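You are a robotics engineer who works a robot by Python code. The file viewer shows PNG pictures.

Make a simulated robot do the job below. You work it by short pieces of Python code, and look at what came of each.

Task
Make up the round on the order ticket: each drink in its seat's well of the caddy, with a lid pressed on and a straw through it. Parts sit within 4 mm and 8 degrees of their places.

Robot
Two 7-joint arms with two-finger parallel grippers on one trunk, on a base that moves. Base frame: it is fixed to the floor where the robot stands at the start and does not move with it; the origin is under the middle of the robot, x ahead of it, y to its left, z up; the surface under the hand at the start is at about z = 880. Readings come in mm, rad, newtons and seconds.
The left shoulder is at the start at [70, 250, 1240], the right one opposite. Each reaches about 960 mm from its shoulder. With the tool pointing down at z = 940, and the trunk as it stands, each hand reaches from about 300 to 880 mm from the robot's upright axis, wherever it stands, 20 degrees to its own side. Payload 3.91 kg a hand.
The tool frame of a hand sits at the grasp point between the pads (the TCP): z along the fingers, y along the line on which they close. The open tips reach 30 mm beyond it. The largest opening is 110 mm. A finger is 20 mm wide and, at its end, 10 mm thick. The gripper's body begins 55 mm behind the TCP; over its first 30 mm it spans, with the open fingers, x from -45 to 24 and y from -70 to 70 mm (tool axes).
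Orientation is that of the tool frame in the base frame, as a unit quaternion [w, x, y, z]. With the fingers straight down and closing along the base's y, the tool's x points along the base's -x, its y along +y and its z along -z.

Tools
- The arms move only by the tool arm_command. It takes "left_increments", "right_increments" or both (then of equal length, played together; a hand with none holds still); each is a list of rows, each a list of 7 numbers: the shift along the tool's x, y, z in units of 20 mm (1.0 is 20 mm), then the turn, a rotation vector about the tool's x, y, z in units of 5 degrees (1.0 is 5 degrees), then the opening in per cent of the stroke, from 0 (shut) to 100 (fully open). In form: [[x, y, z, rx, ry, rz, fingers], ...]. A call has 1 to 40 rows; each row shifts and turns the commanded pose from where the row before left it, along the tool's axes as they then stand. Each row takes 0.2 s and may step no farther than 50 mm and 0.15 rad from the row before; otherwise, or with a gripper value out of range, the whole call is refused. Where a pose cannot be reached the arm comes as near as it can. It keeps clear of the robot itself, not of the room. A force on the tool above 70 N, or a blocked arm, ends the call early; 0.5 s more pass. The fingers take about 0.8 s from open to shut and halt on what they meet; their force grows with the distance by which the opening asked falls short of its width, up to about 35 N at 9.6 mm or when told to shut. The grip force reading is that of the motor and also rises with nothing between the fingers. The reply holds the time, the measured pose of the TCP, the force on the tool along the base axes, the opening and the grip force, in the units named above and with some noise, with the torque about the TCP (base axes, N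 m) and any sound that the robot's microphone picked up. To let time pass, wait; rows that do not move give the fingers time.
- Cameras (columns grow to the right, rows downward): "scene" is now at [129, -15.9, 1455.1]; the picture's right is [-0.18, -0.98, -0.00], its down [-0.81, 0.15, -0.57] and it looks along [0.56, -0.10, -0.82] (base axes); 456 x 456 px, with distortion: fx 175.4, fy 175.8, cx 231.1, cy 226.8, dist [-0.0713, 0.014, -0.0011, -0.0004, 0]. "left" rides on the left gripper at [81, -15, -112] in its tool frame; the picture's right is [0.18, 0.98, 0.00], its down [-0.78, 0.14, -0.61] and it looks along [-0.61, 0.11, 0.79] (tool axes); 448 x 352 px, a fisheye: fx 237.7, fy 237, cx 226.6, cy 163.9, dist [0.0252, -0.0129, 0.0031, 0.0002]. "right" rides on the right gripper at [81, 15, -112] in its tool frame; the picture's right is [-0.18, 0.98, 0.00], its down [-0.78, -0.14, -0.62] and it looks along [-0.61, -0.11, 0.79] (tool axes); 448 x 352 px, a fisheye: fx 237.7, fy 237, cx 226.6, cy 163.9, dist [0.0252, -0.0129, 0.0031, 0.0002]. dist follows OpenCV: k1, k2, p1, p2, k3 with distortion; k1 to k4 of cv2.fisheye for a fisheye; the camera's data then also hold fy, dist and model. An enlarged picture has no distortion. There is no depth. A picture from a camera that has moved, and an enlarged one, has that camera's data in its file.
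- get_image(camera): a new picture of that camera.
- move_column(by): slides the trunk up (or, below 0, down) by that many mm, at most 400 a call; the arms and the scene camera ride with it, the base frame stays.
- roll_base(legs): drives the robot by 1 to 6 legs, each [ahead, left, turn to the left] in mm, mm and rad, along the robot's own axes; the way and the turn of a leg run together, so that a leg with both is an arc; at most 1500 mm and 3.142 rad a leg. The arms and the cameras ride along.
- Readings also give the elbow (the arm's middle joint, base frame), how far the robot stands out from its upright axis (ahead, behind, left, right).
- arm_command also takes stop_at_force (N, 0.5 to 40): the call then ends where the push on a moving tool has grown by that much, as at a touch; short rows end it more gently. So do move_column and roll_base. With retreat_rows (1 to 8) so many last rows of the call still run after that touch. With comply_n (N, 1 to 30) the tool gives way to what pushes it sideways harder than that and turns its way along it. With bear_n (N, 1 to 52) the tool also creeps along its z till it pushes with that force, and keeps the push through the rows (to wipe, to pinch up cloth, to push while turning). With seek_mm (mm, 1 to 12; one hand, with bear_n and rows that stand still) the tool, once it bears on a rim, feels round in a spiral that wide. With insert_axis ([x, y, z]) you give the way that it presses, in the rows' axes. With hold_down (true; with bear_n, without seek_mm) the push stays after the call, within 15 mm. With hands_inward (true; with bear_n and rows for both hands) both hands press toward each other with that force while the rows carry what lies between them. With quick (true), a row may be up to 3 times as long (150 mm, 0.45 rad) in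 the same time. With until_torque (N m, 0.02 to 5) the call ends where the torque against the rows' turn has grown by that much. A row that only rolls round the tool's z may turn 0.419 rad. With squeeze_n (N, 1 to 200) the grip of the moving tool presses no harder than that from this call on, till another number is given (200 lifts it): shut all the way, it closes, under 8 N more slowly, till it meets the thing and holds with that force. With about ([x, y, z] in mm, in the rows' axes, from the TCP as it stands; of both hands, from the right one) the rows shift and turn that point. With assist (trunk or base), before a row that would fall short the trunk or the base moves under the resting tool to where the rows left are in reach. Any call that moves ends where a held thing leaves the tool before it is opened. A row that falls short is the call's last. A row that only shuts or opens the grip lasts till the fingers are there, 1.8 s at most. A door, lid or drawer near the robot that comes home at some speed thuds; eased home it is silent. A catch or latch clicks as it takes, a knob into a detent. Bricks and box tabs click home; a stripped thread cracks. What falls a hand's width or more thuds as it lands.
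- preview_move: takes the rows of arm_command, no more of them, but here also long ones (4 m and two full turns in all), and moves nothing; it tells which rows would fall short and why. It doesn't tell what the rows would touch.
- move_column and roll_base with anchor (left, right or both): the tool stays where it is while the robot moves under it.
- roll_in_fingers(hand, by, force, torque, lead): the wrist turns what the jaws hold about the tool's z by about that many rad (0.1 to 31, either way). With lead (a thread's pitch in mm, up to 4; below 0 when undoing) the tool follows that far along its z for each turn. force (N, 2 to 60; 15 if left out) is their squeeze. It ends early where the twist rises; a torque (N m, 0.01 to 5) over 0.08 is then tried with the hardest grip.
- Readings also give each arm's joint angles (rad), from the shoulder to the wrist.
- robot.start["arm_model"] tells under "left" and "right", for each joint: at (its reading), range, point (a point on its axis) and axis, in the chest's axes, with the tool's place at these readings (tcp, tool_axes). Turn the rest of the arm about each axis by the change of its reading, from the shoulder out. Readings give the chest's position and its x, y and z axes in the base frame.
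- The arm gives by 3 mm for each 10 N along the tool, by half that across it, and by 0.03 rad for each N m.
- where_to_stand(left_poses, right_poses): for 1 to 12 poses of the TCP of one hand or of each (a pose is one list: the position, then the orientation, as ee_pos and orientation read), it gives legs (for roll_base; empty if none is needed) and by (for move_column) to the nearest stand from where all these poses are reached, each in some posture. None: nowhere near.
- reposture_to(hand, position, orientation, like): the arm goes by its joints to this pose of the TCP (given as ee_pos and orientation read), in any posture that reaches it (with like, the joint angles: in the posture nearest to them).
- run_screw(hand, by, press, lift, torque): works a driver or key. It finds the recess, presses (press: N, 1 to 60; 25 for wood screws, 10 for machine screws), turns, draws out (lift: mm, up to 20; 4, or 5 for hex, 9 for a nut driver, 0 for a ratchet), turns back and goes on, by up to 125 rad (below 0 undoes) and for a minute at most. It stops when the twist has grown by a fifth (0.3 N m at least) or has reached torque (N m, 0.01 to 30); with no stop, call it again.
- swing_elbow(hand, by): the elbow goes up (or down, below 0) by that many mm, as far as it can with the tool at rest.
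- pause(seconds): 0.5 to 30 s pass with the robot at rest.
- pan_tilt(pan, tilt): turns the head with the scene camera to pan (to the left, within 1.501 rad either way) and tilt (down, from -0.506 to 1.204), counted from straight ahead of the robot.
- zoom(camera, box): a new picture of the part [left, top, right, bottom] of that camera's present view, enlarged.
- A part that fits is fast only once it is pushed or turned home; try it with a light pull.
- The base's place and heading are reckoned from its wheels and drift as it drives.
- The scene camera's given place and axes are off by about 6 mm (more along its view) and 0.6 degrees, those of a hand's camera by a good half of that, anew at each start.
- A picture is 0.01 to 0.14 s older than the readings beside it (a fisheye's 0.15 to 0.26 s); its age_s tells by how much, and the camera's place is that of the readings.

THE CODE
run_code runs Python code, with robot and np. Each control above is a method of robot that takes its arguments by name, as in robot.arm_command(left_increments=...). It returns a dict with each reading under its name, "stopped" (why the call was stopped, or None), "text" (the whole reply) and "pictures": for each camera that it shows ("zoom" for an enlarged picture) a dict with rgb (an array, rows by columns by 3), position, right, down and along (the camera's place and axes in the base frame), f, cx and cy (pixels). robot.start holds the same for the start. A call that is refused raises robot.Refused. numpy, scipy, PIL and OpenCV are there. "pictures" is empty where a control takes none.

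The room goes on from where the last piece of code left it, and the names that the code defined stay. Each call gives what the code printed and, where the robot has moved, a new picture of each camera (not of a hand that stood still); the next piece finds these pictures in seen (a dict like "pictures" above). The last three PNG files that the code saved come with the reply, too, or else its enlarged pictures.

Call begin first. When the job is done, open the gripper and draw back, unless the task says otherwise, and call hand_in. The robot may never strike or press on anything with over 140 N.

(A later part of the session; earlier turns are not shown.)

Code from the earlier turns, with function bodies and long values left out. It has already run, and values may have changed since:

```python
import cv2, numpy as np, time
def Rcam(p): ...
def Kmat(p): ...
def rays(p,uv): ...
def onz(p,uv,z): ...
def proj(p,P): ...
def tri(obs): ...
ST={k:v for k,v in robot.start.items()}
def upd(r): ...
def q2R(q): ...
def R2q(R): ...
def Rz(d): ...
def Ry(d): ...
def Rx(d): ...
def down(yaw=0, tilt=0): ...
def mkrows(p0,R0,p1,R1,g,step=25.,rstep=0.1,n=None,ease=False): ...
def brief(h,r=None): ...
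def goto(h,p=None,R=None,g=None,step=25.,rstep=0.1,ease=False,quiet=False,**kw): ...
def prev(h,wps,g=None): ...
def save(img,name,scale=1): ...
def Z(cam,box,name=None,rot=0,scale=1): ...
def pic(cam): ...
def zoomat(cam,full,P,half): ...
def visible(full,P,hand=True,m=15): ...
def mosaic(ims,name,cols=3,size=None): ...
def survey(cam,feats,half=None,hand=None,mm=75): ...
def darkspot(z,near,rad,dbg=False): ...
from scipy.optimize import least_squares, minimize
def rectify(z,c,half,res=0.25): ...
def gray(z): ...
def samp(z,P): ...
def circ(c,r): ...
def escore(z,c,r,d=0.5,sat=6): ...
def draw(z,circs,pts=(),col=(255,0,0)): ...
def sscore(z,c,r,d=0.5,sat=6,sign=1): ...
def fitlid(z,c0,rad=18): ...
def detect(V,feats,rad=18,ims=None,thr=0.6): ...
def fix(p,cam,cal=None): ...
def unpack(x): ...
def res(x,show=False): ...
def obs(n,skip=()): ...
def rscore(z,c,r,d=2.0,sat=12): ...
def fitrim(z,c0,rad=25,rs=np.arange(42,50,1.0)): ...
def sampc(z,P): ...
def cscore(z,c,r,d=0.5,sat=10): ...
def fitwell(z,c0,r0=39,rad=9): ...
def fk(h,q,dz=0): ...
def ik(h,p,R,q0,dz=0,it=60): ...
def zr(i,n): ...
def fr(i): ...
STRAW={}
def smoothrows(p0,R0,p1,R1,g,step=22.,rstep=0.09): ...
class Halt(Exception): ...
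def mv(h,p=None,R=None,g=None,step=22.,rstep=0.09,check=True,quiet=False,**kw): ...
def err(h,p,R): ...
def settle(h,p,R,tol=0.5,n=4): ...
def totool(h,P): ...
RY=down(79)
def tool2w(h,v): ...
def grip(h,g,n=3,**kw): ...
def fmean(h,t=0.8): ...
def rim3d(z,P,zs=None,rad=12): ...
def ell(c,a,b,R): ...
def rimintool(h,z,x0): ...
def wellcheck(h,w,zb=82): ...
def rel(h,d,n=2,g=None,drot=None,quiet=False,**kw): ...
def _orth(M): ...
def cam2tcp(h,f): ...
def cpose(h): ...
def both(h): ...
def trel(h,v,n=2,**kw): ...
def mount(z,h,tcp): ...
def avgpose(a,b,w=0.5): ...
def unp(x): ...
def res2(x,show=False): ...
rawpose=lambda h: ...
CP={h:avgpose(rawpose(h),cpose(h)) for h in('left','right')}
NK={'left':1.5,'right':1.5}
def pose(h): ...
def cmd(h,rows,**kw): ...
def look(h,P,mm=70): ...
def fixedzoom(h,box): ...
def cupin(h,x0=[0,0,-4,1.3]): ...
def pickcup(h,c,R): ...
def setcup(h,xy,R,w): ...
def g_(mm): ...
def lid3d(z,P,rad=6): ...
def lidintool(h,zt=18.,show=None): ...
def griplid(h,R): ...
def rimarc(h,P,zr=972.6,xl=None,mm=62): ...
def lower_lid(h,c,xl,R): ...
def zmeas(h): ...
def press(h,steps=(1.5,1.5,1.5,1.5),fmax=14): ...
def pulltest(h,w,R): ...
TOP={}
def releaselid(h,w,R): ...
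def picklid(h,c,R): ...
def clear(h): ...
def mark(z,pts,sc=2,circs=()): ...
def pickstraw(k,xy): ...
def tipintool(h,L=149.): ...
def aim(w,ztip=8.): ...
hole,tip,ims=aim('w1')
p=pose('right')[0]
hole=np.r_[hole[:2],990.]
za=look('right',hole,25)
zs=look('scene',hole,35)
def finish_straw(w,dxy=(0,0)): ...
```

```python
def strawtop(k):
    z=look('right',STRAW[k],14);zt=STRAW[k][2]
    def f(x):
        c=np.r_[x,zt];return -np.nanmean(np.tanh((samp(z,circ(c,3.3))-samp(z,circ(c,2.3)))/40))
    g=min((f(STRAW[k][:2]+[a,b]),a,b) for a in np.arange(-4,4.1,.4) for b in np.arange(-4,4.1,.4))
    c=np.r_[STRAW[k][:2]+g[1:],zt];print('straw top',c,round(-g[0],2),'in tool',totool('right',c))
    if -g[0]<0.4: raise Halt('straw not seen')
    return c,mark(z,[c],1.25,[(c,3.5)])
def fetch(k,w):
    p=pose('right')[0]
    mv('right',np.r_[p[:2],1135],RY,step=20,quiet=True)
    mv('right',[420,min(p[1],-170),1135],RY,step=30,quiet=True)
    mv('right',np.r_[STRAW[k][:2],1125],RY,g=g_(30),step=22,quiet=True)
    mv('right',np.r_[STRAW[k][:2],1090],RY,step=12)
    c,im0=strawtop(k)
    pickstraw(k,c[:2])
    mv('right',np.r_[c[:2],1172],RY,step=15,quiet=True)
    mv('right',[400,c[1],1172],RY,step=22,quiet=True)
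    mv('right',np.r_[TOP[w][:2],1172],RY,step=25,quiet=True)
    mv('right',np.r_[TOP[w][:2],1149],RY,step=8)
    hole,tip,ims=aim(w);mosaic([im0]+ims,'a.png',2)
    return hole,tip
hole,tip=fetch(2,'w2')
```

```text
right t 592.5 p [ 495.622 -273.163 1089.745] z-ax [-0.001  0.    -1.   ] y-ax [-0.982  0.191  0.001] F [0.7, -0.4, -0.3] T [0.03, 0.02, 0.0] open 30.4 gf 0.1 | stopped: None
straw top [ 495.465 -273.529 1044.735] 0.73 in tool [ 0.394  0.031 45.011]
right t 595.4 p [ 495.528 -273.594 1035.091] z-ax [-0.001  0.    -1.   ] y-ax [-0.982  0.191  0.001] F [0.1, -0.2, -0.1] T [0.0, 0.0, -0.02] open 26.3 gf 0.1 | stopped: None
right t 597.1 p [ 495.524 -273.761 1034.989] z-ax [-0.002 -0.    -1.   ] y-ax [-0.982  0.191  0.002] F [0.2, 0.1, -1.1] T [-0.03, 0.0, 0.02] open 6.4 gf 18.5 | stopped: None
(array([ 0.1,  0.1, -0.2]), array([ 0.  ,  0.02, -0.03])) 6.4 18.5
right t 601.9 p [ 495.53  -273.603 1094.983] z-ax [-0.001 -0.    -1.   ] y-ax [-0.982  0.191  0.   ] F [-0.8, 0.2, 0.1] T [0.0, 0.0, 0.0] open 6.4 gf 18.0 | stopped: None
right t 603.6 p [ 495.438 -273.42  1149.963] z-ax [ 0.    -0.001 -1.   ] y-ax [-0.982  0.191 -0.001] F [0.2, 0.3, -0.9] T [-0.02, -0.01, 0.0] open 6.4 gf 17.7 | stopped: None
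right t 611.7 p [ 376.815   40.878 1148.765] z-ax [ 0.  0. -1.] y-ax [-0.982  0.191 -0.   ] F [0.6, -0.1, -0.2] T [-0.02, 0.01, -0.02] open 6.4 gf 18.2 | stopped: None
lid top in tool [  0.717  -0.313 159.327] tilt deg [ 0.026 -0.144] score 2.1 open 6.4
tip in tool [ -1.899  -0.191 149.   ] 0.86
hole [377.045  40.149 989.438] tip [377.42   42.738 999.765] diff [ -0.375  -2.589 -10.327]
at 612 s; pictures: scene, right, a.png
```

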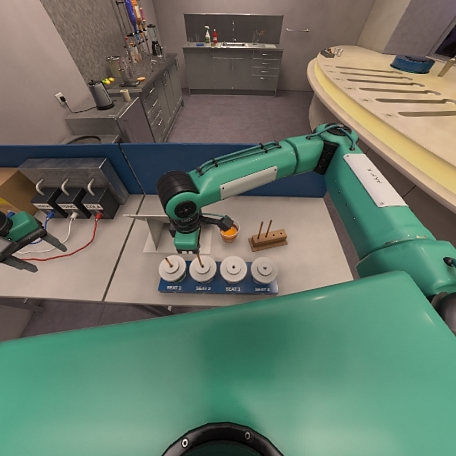

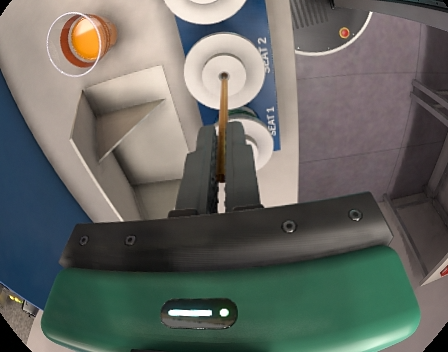

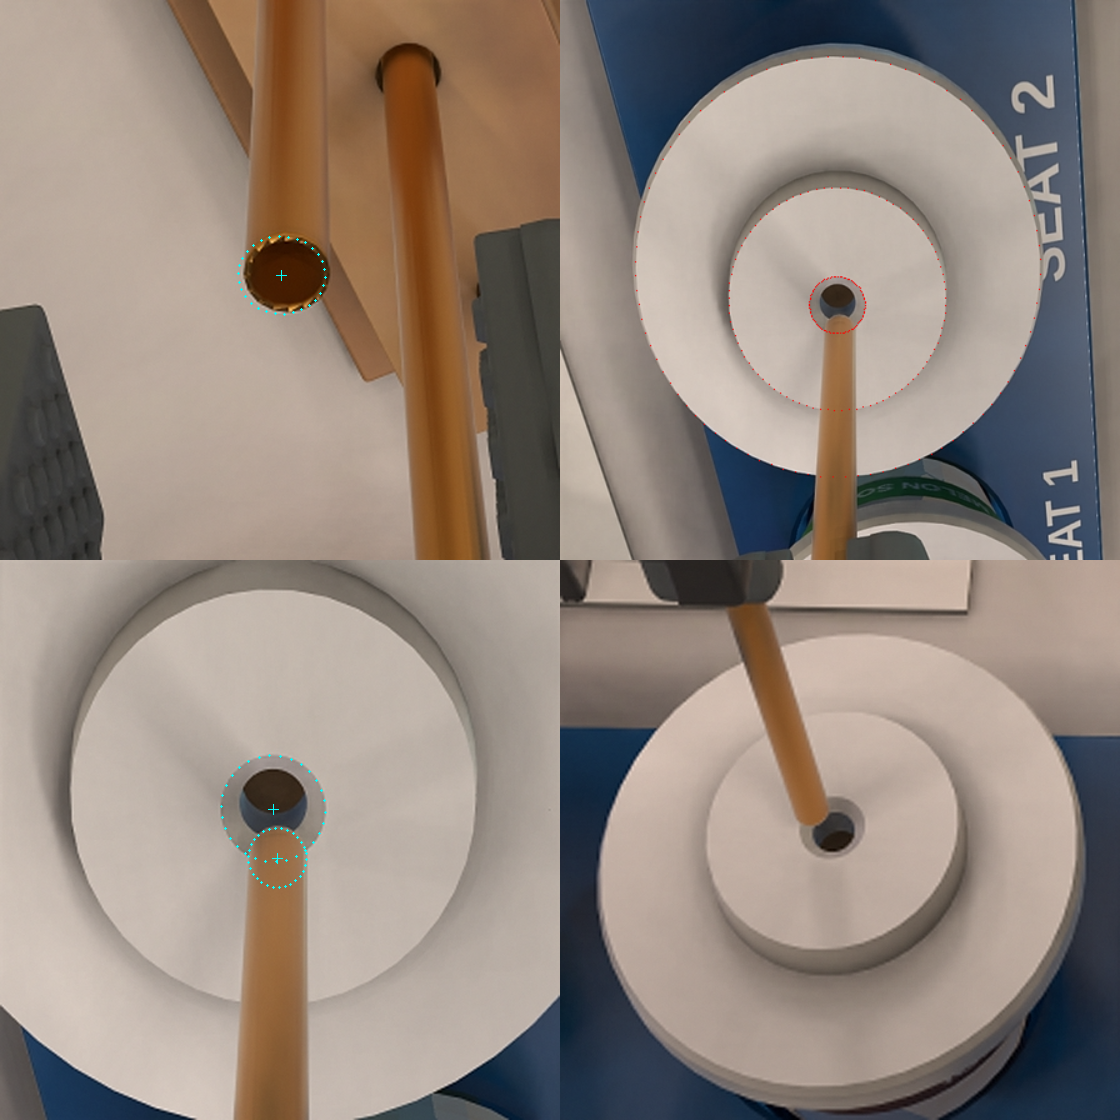

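```python
def insert(w,hole,tip):
    p=pose('right')[0]
    mv('right',np.r_[p[:2]+(hole-tip)[:2],1143],RY,step=2)
    hole,tip,ims=aim(w);mosaic(ims,'a.png',3)
    d=(hole-tip)[:2]
    if np.linalg.norm(d)>1.5: raise Halt('off')
    p=pose('right')[0]
    r=mv('right',np.r_[p[:2]+d*0.7,1136],RY,step=1.2,stop_at_force=3.5)
    if r['stopped']: raise Halt('resists')
    r=mv('right',np.r_[pose('right')[0][:2],1115],RY,step=1.5,stop_at_force=3.5)
    if r['stopped']: raise Halt('resists')
    print(fmean('right',0.8))
    za=look('right',np.r_[hole[:2],990],25);zs=look('scene',np.r_[hole[:2],990],35);mosaic([za['rgb'],zs['rgb']],'c.png',2,500)
insert('w2',hole,tip)
```

```text
right t 613.4 p [ 376.245   38.151 1143.011] z-ax [ 0.  0. -1.] y-ax [-0.982  0.191 -0.   ] F [0.8, 0.6, 0.0] T [0.01, 0.0, 0.02] open 6.4 gf 18.3 | stopped: None
lid top in tool [ -1.387  -0.74  154.395] tilt deg [ 0.107 -0.162] score 2.09 open 6.4
tip in tool [ -2.076  -0.24  149.   ] 0.83
hole [377.295  39.402 988.617] tip [376.934  40.173 994.012] diff [ 0.361 -0.771 -5.395]
right t 615.7 p [ 376.31    37.605 1135.962] z-ax [ 0.  0. -1.] y-ax [-0.982  0.191 -0.   ] F [0.6, 0.2, 0.6] T [0.0, -0.01, -0.01] open 6.4 gf 18.1 | stopped: None
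right t 619.4 p [ 376.198   37.809 1114.93 ] z-ax [ 0.  0. -1.] y-ax [-0.982  0.191 -0.   ] F [0.9, 0.0, 0.9] T [0.0, 0.01, 0.02] open 6.4 gf 18.1 | stopped: None
(array([-0.9,  0.3,  0.1]), array([-0.02,  0.  ,  0.01]))
at 620 s; pictures: scene, right, a.png, c.png
```

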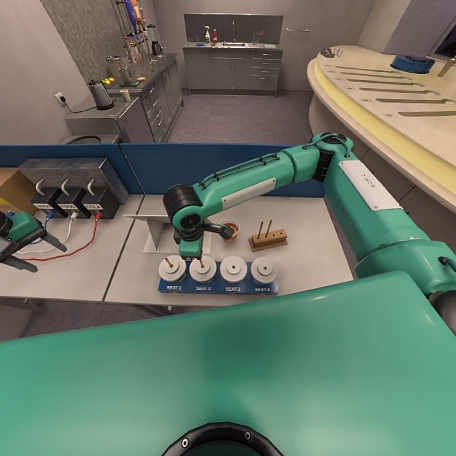

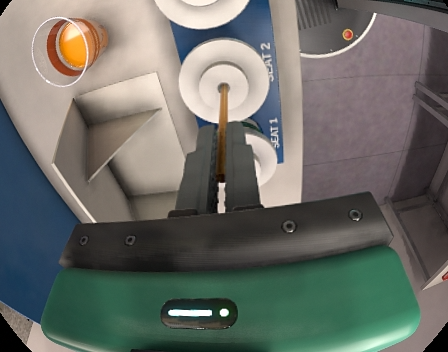

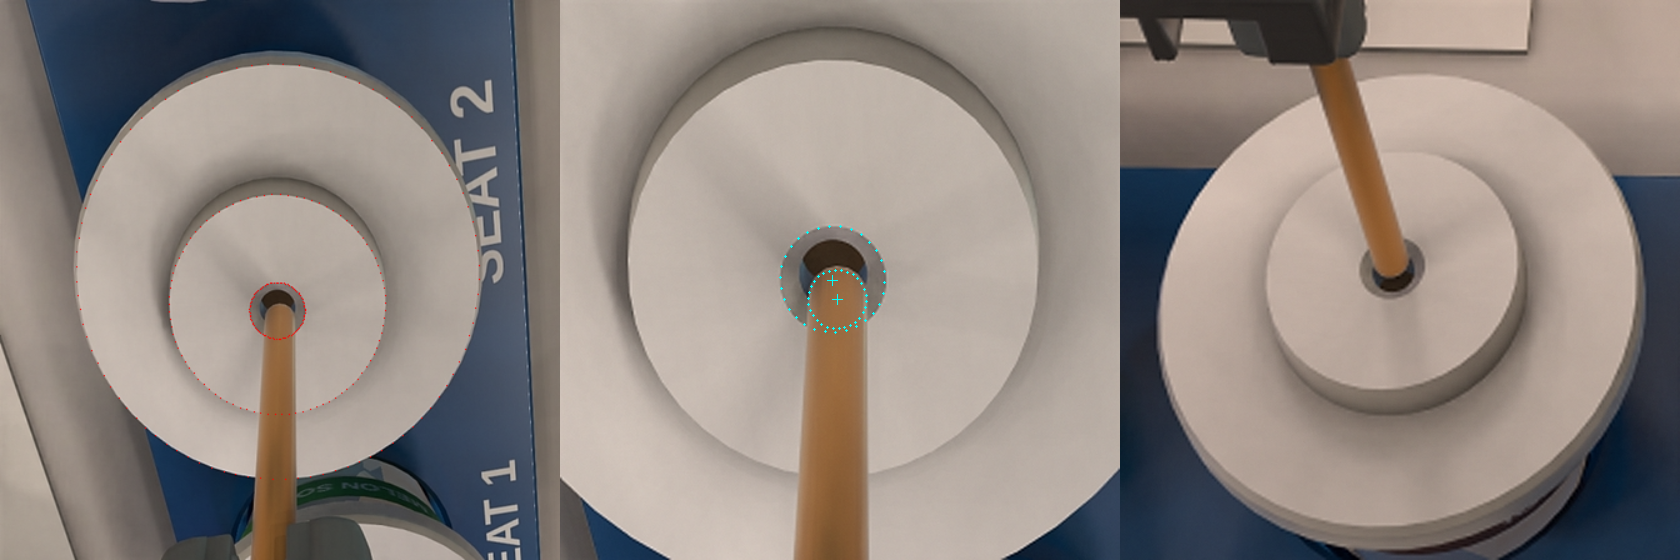

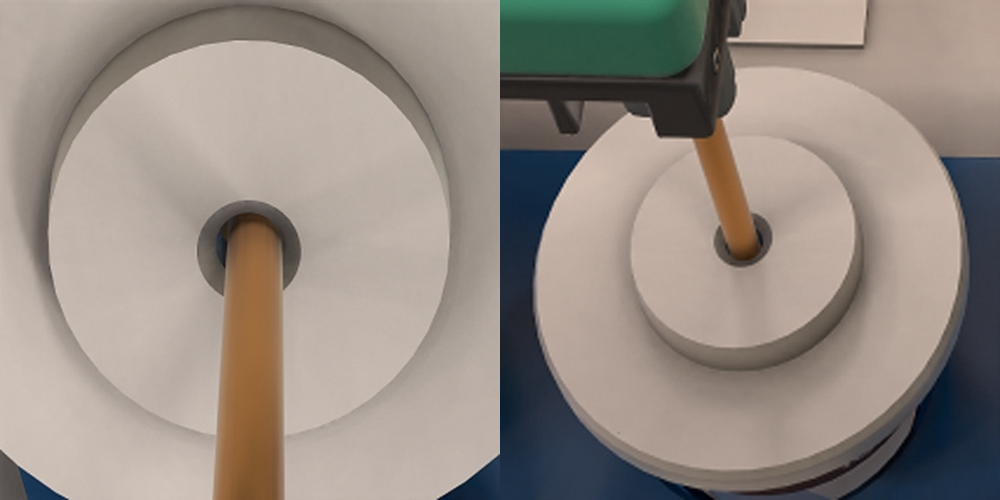

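```python
finish_straw('w2',(0.5,0.3))
hole,tip=fetch(1,'w3')
```

```text
right t 624.6 p [ 376.623   38.133 1048.181] z-ax [ 0.  0. -1.] y-ax [-0.982  0.191 -0.   ] F [0.1, 0.1, -0.4] T [0.0, -0.05, 0.04] open 6.4 gf 17.9 | stopped: None
right t 627.4 p [ 375.607   38.941 1040.16 ] z-ax [ 0.002  0.002 -1.   ] y-ax [-0.982  0.191 -0.002] F [0.7, 1.2, 1.8] T [-0.01, -0.05, 0.02] open 6.4 gf 17.9 | stopped: stopped in row 12 (right hand): the force on the tool changed by as much as was asked; the commanded pose now lies on the row's line, as far along as the tool got
    stopped in row 12 (right hand) : the force on the tool changed by as much as was asked; the commanded pose now lies on the row's line, as far along as the tool got
(array([0.7, 0.3, 1. ]), array([-0.03, -0.05,  0.01]))
right t 629.2 p [ 375.867   38.058 1040.121] z-ax [ 0.001  0.001 -1.   ] y-ax [-0.982  0.191 -0.001] F [-0.4, 0.4, 0.7] T [0.01, -0.02, 0.01] open 26.0 gf 0.0 | stopped: None
right t 631.6 p [ 376.585   38.179 1109.949] z-ax [ 0.001  0.    -1.   ] y-ax [-0.982  0.191 -0.001] F [0.0, -0.5, 0.0] T [0.01, 0.0, 0.02] open 26.0 gf 0.0 | stopped: None
right t 638.8 p [ 493.36  -237.219 1089.942] z-ax [-0.  0. -1.] y-ax [-0.982  0.191  0.   ] F [-0.1, -0.7, 0.5] T [0.0, 0.02, -0.01] open 30.3 gf 0.2 | stopped: None
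straw top [ 492.547 -237.611 1044.652] 0.77 in tool [ 0.549  0.705 45.291]
right t 641.7 p [ 492.425 -237.879 1035.158] z-ax [-0.  0. -1.] y-ax [-0.982  0.191  0.   ] F [0.4, -0.9, 0.7] T [0.0, 0.0, -0.01] open 26.4 gf 0.0 | stopped: None
right t 643.5 p [ 492.383 -237.932 1035.269] z-ax [-0.001 -0.    -1.   ] y-ax [-0.982  0.191  0.001] F [0.7, 0.0, 1.4] T [0.04, -0.05, -0.02] open 6.1 gf 18.2 | stopped: None
(array([-0.1,  0.1,  1.9]), array([ 0.04, -0.07,  0.  ])) 6.1 18.7
right t 648.0 p [ 492.683 -237.657 1095.113] z-ax [-0.001 -0.    -1.   ] y-ax [-0.982  0.191  0.001] F [0.1, -1.3, 0.0] T [0.0, -0.01, 0.03] open 6.1 gf 18.2 | stopped: None
right t 649.9 p [ 492.545 -237.6   1150.071] z-ax [-0.001 -0.    -1.   ] y-ax [-0.982  0.191  0.001] F [0.4, 0.4, 0.7] T [-0.02, -0.02, -0.01] open 6.1 gf 18.0 | stopped: None
right t 656.9 p [ 357.603  -67.447 1149.192] z-ax [-0.     0.001 -1.   ] y-ax [-0.982  0.191  0.   ] F [-0.6, -0.3, -1.1] T [-0.03, -0.01, 0.0] open 6.1 gf 17.7 | stopped: None
lid top in tool [  0.71    0.021 160.312] tilt deg [ 0.211 -0.361] score 2.09 open 6.1
tip in tool [ -1.539  -0.071 149.   ] 0.87
hole [357.441 -68.027 988.879] tip [ 357.962  -65.845 1000.193] diff [ -0.52   -2.182 -11.314]
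at 657 s; pictures: scene, right, b.png, a.png
```

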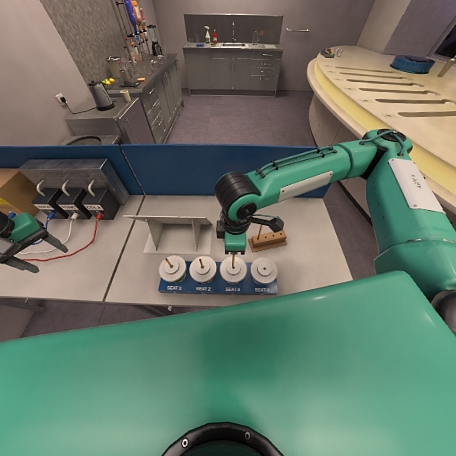

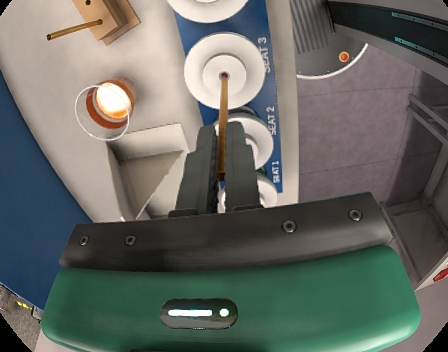

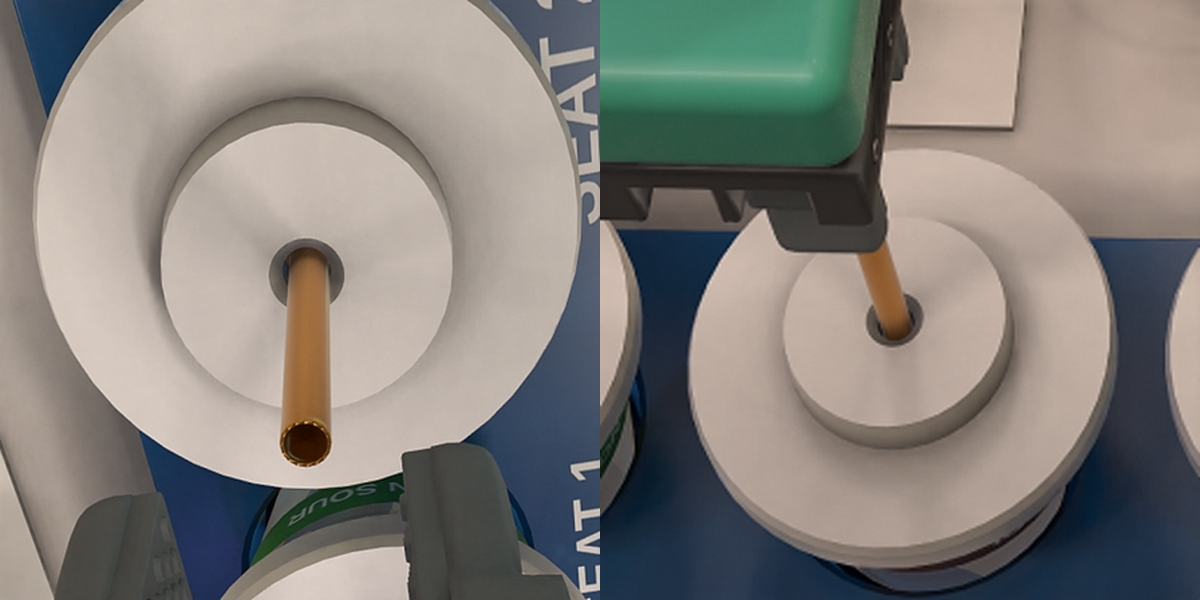

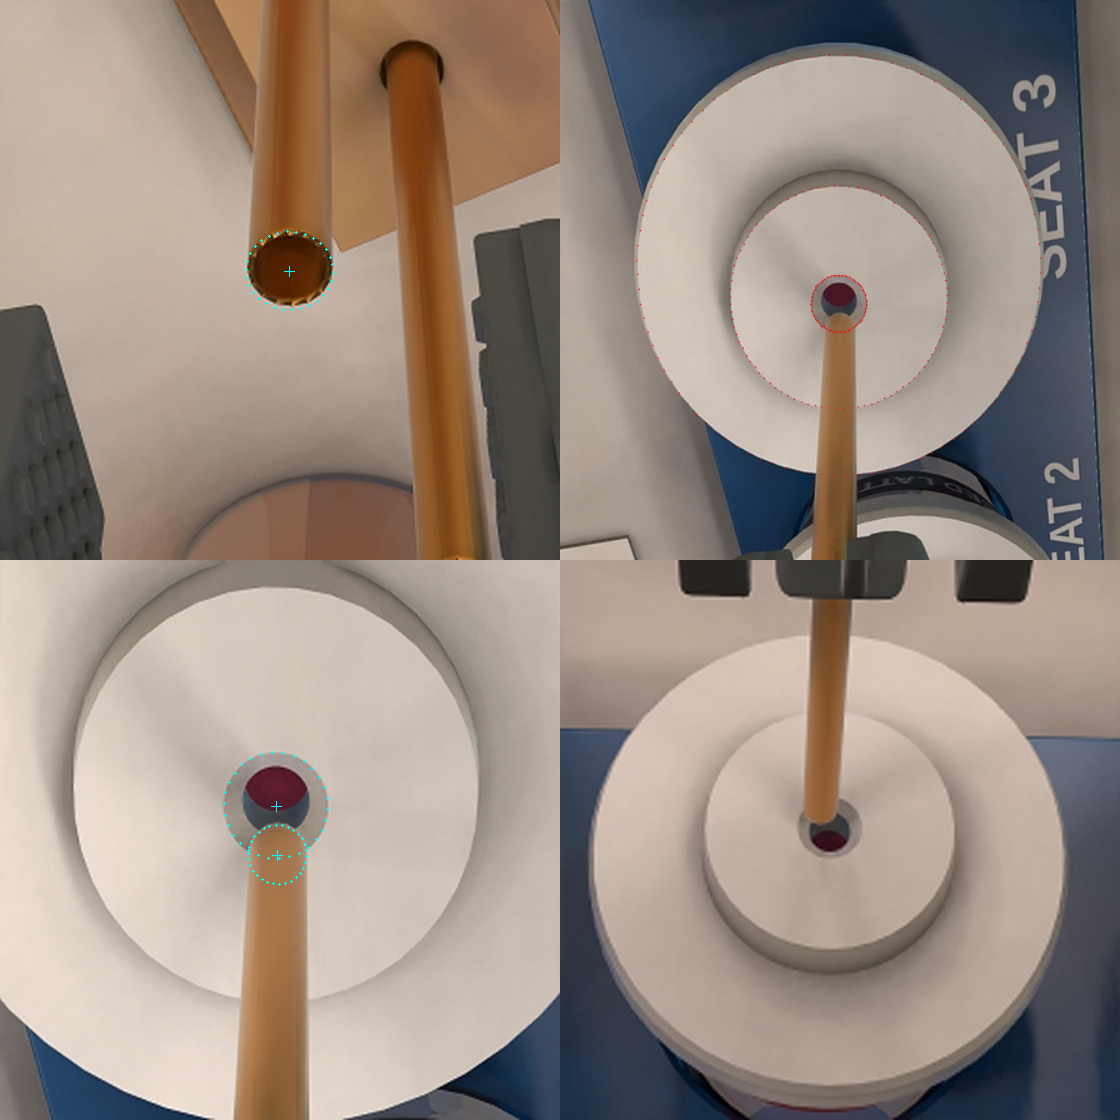

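```python
insert('w3',hole,tip)
finish_straw('w3',(0.3,0.3))
```

```text
right t 658.7 p [ 357.162  -69.556 1143.088] z-ax [-0.  0. -1.] y-ax [-0.982  0.191  0.   ] F [0.2, 0.2, 0.1] T [0.02, 0.03, -0.02] open 6.1 gf 18.2 | stopped: None
lid top in tool [ -0.957   0.033 154.367] tilt deg [ 0.233 -0.18 ] score 2.13 open 6.1
tip in tool [  1.737   0.618 149.   ] 0.81
hole [357.256 -68.539 988.722] tip [356.169 -71.074 994.088] diff [ 1.086  2.535 -5.366]
Traceback (most recent call last):
  File "code78", line 2, in <module>
    insert('w3',hole,tip)
    ~~~~~~^^^^^^^^^^^^^^^
  File "code76", line 7, in insert
    if np.linalg.norm(d)>1.5: raise Halt('off')
                              ^^^^^^^^^^^^^^^^^
Halt: off
at 659 s; pictures: scene, right, a.png
```

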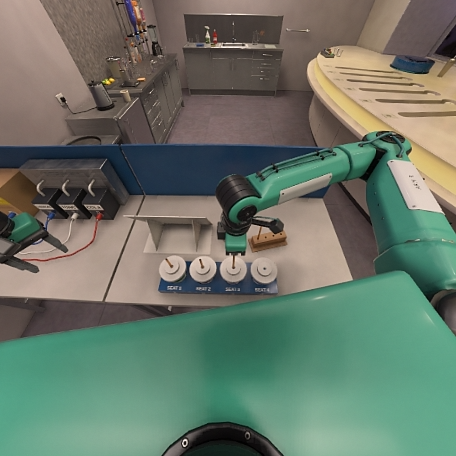

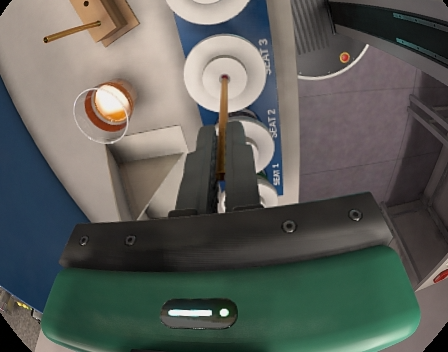

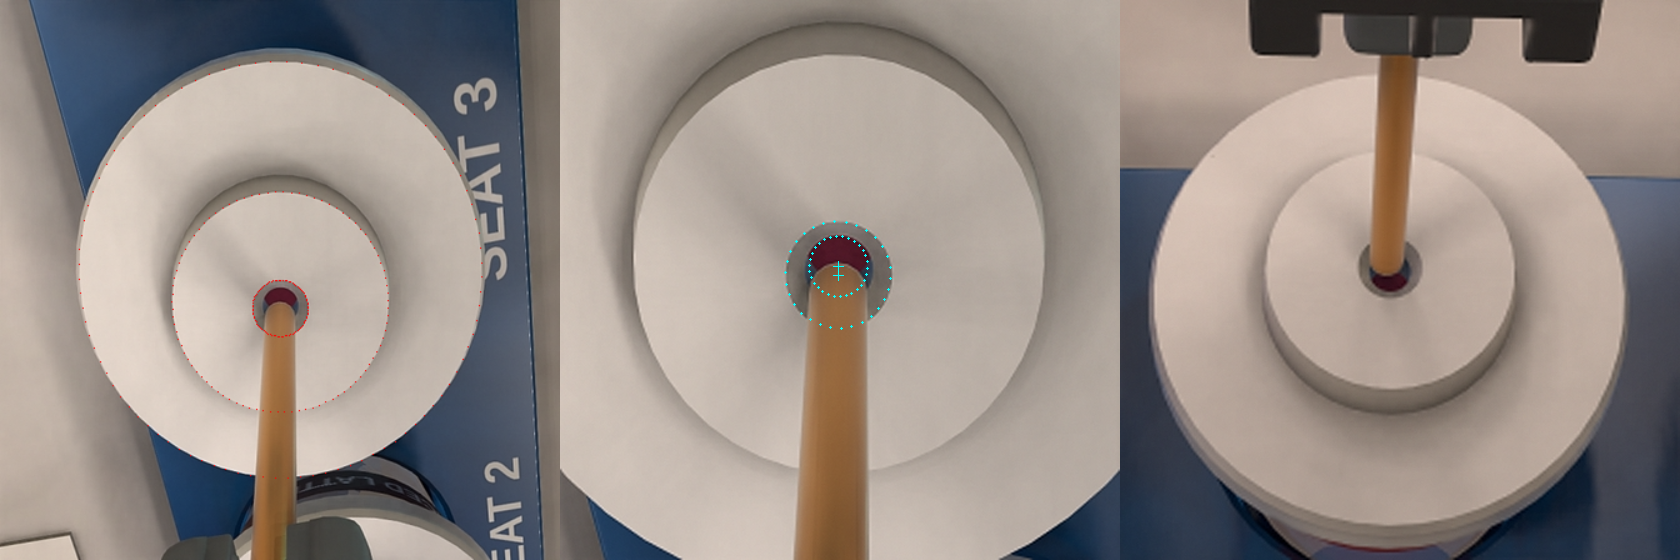

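```python
def push_in(d):
    p=pose('right')[0]
    r=mv('right',np.r_[p[:2]+np.array(d),1136],RY,step=1.2,stop_at_force=3.5)
    if r['stopped']: raise Halt('resists')
    r=mv('right',np.r_[pose('right')[0][:2],1115],RY,step=1.5,stop_at_force=3.5)
    if r['stopped']: raise Halt('resists')
    print(fmean('right',0.8))
    P=np.r_[pose('right')[0][:2],990]
    za=look('right',P,25);zs=look('scene',P,35);mosaic([za['rgb'],zs['rgb']],'c.png',2,500)
push_in((RY@np.array([0.45,0.1,0]))[:2])
finish_straw('w3',(0.2,0.3))
```

```text
right t 661.0 p [ 356.984  -70.072 1135.855] z-ax [-0.  0. -1.] y-ax [-0.982  0.191  0.   ] F [-0.2, -0.5, -0.2] T [-0.02, 0.02, 0.0] open 6.1 gf 18.5 | stopped: None
right t 664.6 p [ 357.018  -69.917 1115.099] z-ax [-0.  0. -1.] y-ax [-0.982  0.191  0.   ] F [0.2, 0.0, -0.1] T [-0.01, -0.02, -0.01] open 6.1 gf 18.6 | stopped: None
(array([ 0.2, -0.5, -0.1]), array([0.  , 0.03, 0.03]))
right t 669.8 p [ 357.122  -69.75  1048.086] z-ax [-0.     0.001 -1.   ] y-ax [-0.982  0.191  0.   ] F [0.8, 0.4, -0.5] T [0.06, -0.04, 0.02] open 6.1 gf 18.2 | stopped: None
right t 672.5 p [ 356.44   -69.613 1041.141] z-ax [-0.     0.003 -1.   ] y-ax [-0.981  0.192  0.001] F [-0.1, 0.6, -0.2] T [0.02, 0.04, 0.0] open 6.1 gf 17.4 | stopped: stopped in row 11 (right hand): the force on the tool changed by as much as was asked; the commanded pose now lies on the row's line, as far along as the tool got
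    stopped in row 11 (right hand) : the force on the tool changed by as much as was asked; the commanded pose now lies on the row's line, as far along as the tool got
(array([ 0.3, -1.1, -0.7]), array([ 0.  , -0.01,  0.03]))
right t 674.2 p [ 356.727  -69.89  1041.338] z-ax [-0.001  0.002 -1.   ] y-ax [-0.981  0.192  0.001] F [-0.1, 0.6, 0.3] T [-0.04, -0.03, 0.0] open 26.2 gf 0.0 | stopped: None
right t 676.5 p [ 357.093  -69.569 1109.949] z-ax [-0.001  0.    -1.   ] y-ax [-0.982  0.191  0.001] F [1.2, -0.1, 0.3] T [-0.03, 0.01, 0.01] open 26.2 gf 0.0 | stopped: None
at 677 s; pictures: scene, right, c.png, b.png
```

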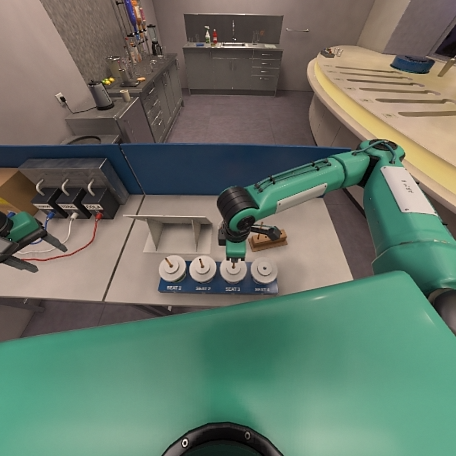

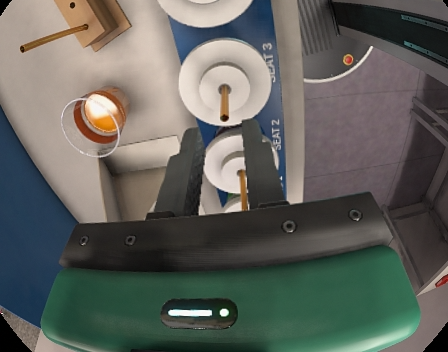

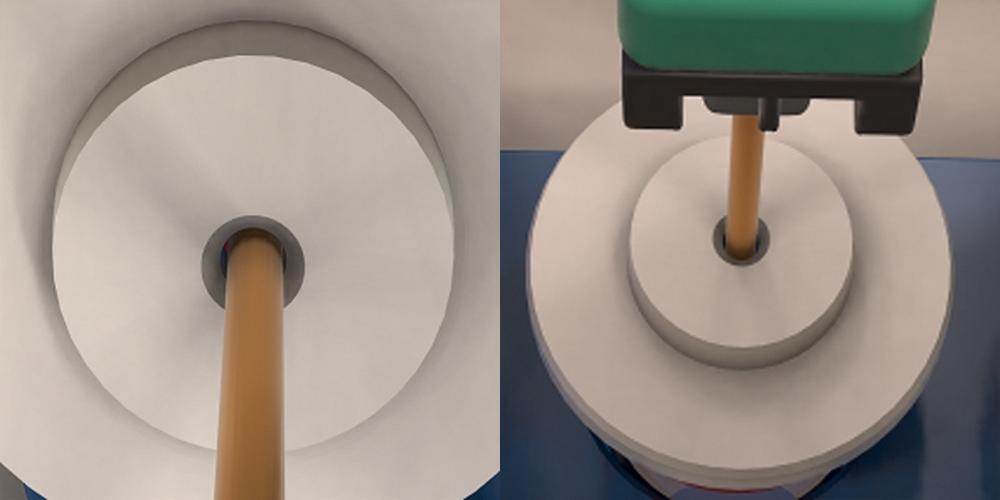

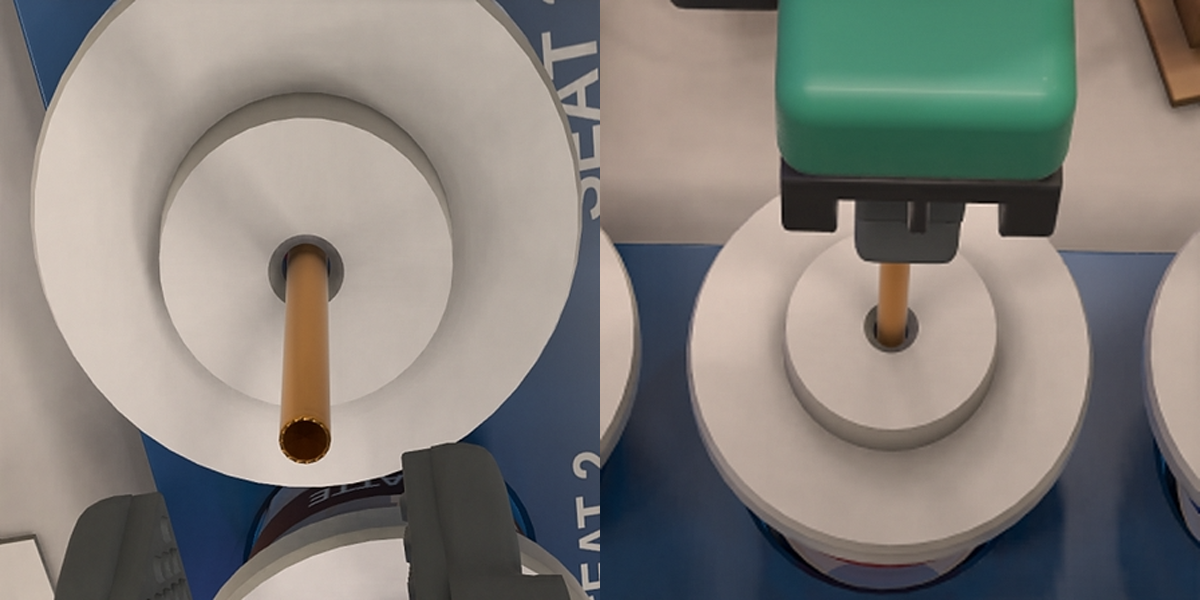

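```python
hole,tip=fetch(0,'w4');print(ST['right_joint angles'])
```

```text
right t 682.8 p [ 491.415 -201.076 1090.092] z-ax [ 0.001 -0.    -1.   ] y-ax [-0.982  0.191 -0.001] F [0.5, -0.8, -0.1] T [-0.01, 0.01, -0.02] open 30.1 gf 0.1 | stopped: None
straw top [ 490.25  -200.516 1044.67 ] 0.77 in tool [-0.341  1.281 45.421]
right t 685.7 p [ 490.177 -200.485 1035.217] z-ax [ 0.    -0.001 -1.   ] y-ax [-0.982  0.191 -0.   ] F [-0.5, 0.8, -0.4] T [0.01, 0.02, -0.03] open 26.0 gf 0.0 | stopped: None
right t 687.5 p [ 490.082 -200.567 1035.343] z-ax [-0.    -0.001 -1.   ] y-ax [-0.982  0.191 -0.   ] F [0.2, 0.4, 2.9] T [0.02, -0.06, -0.02] open 6.4 gf 18.7 | stopped: None
(array([0.1, 0. , 2.5]), array([-0.02, -0.04,  0.01])) 6.1 17.9
right t 692.1 p [ 490.269 -200.527 1095.153] z-ax [-0.    -0.001 -1.   ] y-ax [-0.982  0.191  0.   ] F [-0.6, 0.4, -0.1] T [0.0, -0.01, -0.02] open 6.1 gf 18.0 | stopped: None
right t 694.0 p [ 490.344 -200.527 1150.17 ] z-ax [-0.001 -0.001 -1.   ] y-ax [-0.982  0.191  0.   ] F [0.0, 0.5, 0.0] T [0.0, 0.0, -0.02] open 6.1 gf 18.0 | stopped: None
Traceback (most recent call last):
  File "code80", line 1, in <module>
    hole,tip=fetch(0,'w4');print(ST['right_joint angles'])
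             ~~~~~^^^^^^^^
  File "code75", line 20, in fetch
    mv('right',np.r_[TOP[w][:2],1172],RY,step=25,quiet=True)
    ~~^^^^^^^^^^^^^^^^^^^^^^^^^^^^^^^^^^^^^^^^^^^^^^^^^^^^^^
  File "code24", line 27, in mv
    if 'every row is in reach' not in t: raise Halt(t)
                                         ^^^^^^^^^^^^^
Halt: right hand would fall short: row 5 (row 5: joint 4 at its end (1 is at the shoulder); short by 5.0 mm and 0.0 rad; the last pose is in reach with the trunk moved by -50.0 mm; with assist the robot looks for a place from which the rows are in reach)
at 697 s; pictures: scene, right, 1297_zoom.png
```

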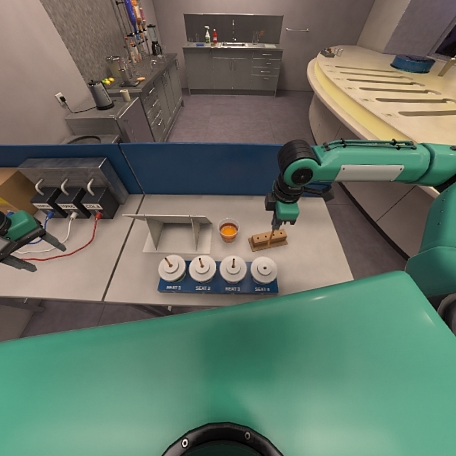

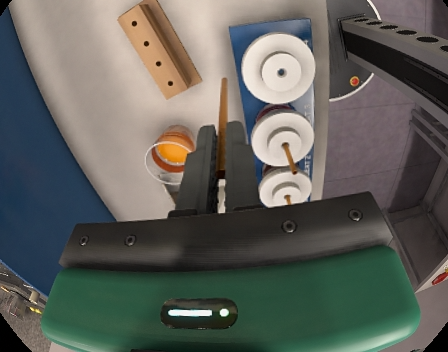

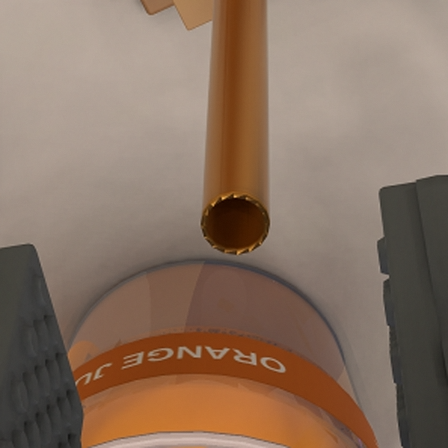

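```python
r=upd(robot.move_column(by=120));print(r['stopped'],ST['chest position'])
for h in('left','right'): CP[h]=avgpose(rawpose(h),cpose(h));NK[h]=1;print(CP[h][0])
mv('right',[400,-200,1172],RY,step=20)
prev('right',[(np.r_[TOP['w4'][:2],1172],RY),(np.r_[TOP['w4'][:2],1100],RY),(np.r_[TOP['w4'][:2],1030],RY)])
mv('right',np.r_[TOP['w4'][:2],1172],RY,step=18)
mv('right',np.r_[TOP['w4'][:2],1149],RY,step=8);print(ST['right_joint angles'],ST['chest position'])
hole,tip,ims=aim('w4');mosaic(ims,'a.png',3)
```

```text
None [5.1, 0.9, 1472.3]
[ 381.789  420.117 1318.415]
[ 400.719 -201.003 1291.512]
right t 701.4 p [ 400.144 -199.475 1171.669] z-ax [-0.001  0.002 -1.   ] y-ax [-0.982  0.191  0.001] F [-0.1, 0.0, -0.2] T [-0.03, 0.0, 0.02] open 6.1 gf 18.4 | stopped: None
every row is in reach
right t 703.2 p [ 334.515 -176.354 1172.02 ] z-ax [-0.     0.001 -1.   ] y-ax [-0.982  0.191  0.   ] F [-0.2, -0.1, -0.8] T [0.01, -0.04, 0.02] open 6.1 gf 18.4 | stopped: None
right t 704.5 p [ 334.55  -176.43  1149.038] z-ax [ 0.001  0.    -1.   ] y-ax [-0.982  0.191 -0.001] F [-1.1, 0.7, 0.0] T [0.0, -0.03, 0.02] open 6.1 gf 18.4 | stopped: None
[1.339, 0.867, -1.819, 2.449, 1.136, -1.424, 0.257] [3.9, 1.6, 1469.7]
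lid top in tool [  0.296   0.919 161.386] tilt deg [-0.098 -0.318] score 2.04 open 6.1
tip in tool [ -0.768  -0.045 149.   ] 0.88
hole [ 333.781 -176.538  987.65 ] tip [ 334.916 -175.678 1000.038] diff [ -1.135  -0.86  -12.388]
at 705 s; pictures: scene, right, left, a.png
```

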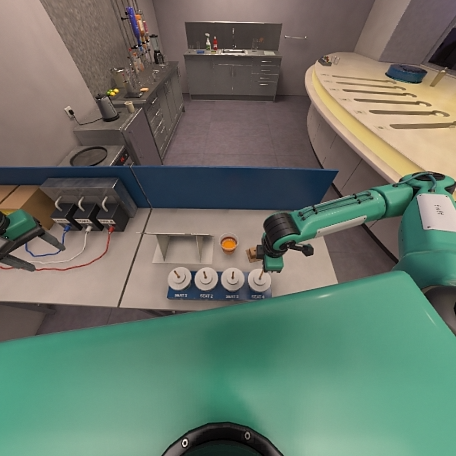

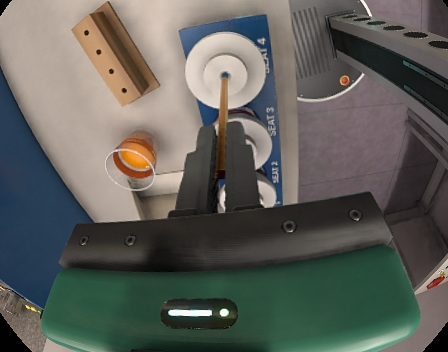

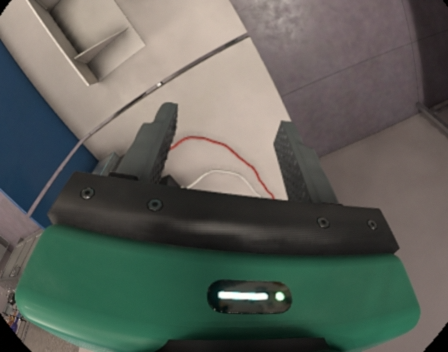

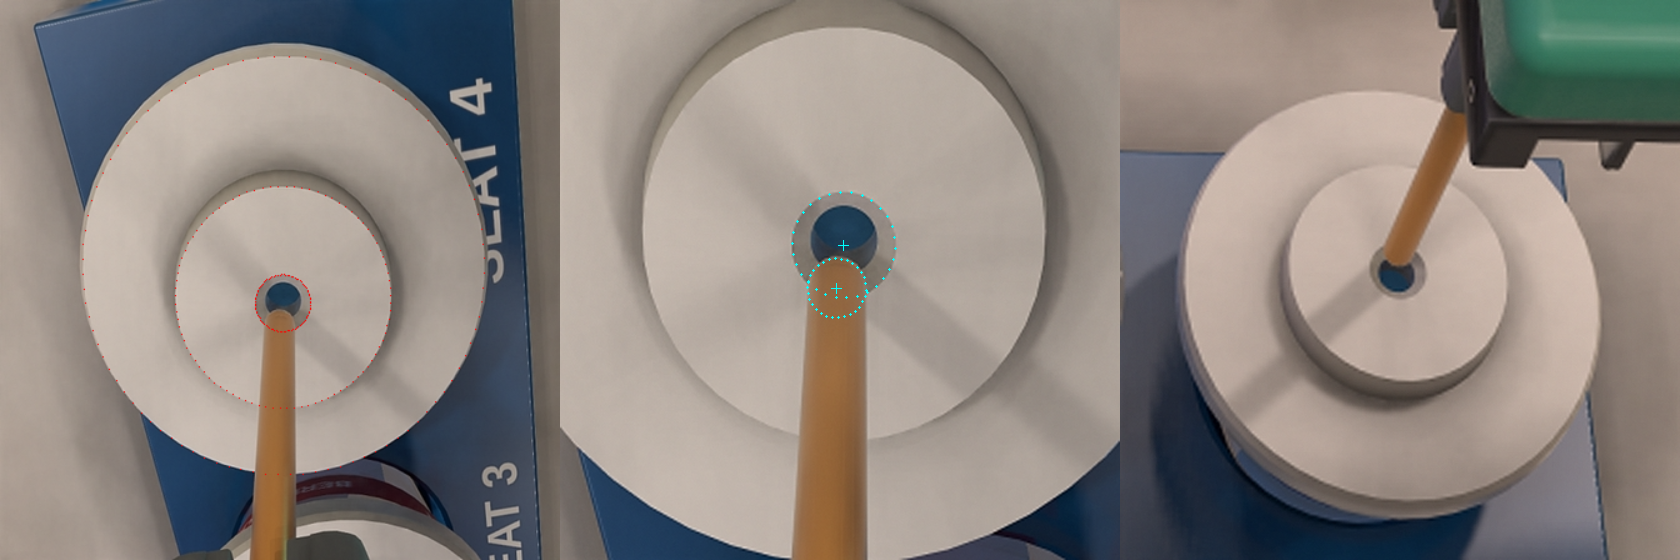

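```python
insert('w4',hole,tip)
finish_straw('w4',(0.1,0.2))
```

```text
right t 706.2 p [ 333.586 -177.102 1143.003] z-ax [ 0.001  0.    -1.   ] y-ax [-0.982  0.191 -0.001] F [-0.7, 0.3, -0.9] T [0.0, -0.01, -0.02] open 6.1 gf 17.9 | stopped: None
lid top in tool [ -0.6     0.635 154.539] tilt deg [-0.035 -0.203] score 2.06 open 6.1
tip in tool [ -0.791  -0.054 149.   ] 0.89
hole [ 333.242 -176.39   988.463] tip [ 333.95  -176.334  994.003] diff [-0.707 -0.056 -5.54 ]
right t 708.3 p [ 333.091 -177.087 1136.069] z-ax [ 0.001  0.    -1.   ] y-ax [-0.982  0.191 -0.001] F [-0.5, 0.6, -1.0] T [0.01, 0.04, -0.01] open 6.1 gf 18.4 | stopped: None
right t 712.2 p [ 333.179 -177.046 1115.08 ] z-ax [ 0.001 -0.    -1.   ] y-ax [-0.982  0.191 -0.001] F [-0.3, -0.1, -0.6] T [-0.03, 0.02, 0.05] open 6.1 gf 18.0 | stopped: None
(array([-0.3,  0.7, -0.4]), array([-0.02, -0.03, -0.02]))
right t 717.2 p [ 333.187 -176.951 1047.917] z-ax [ 0.001  0.    -1.   ] y-ax [-0.982  0.191 -0.001] F [-0.3, -0.1, 0.1] T [-0.02, 0.0, 0.01] open 6.1 gf 18.5 | stopped: None
right t 719.8 p [ 333.453 -176.975 1041.879] z-ax [ 0.005  0.    -1.   ] y-ax [-0.981  0.193 -0.005] F [-1.7, 0.5, 0.1] T [0.02, 0.0, -0.01] open 6.1 gf 17.8 | stopped: stopped in row 11 (right hand): the force on the tool changed by as much as was asked; the commanded pose now lies on the row's line, as far along as the tool got
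    stopped in row 11 (right hand) : the force on the tool changed by as much as was asked; the commanded pose now lies on the row's line, as far along as the tool got
(array([-0.5, -0.3,  1. ]), array([ 0.02, -0.02, -0.01]))
right t 721.6 p [ 333.347 -177.019 1041.757] z-ax [ 0.004 -0.    -1.   ] y-ax [-0.981  0.193 -0.004] F [0.1, -0.4, -0.5] T [0.02, -0.02, 0.0] open 26.1 gf 0.0 | stopped: None
right t 723.9 p [ 333.531 -176.751 1110.324] z-ax [-0.001 -0.    -1.   ] y-ax [-0.982  0.19   0.001] F [-0.5, -1.0, -0.2] T [-0.03, 0.02, 0.01] open 26.1 gf 0.1 | stopped: None
at 724 s; pictures: scene, right, a.png, c.png, b.png
```

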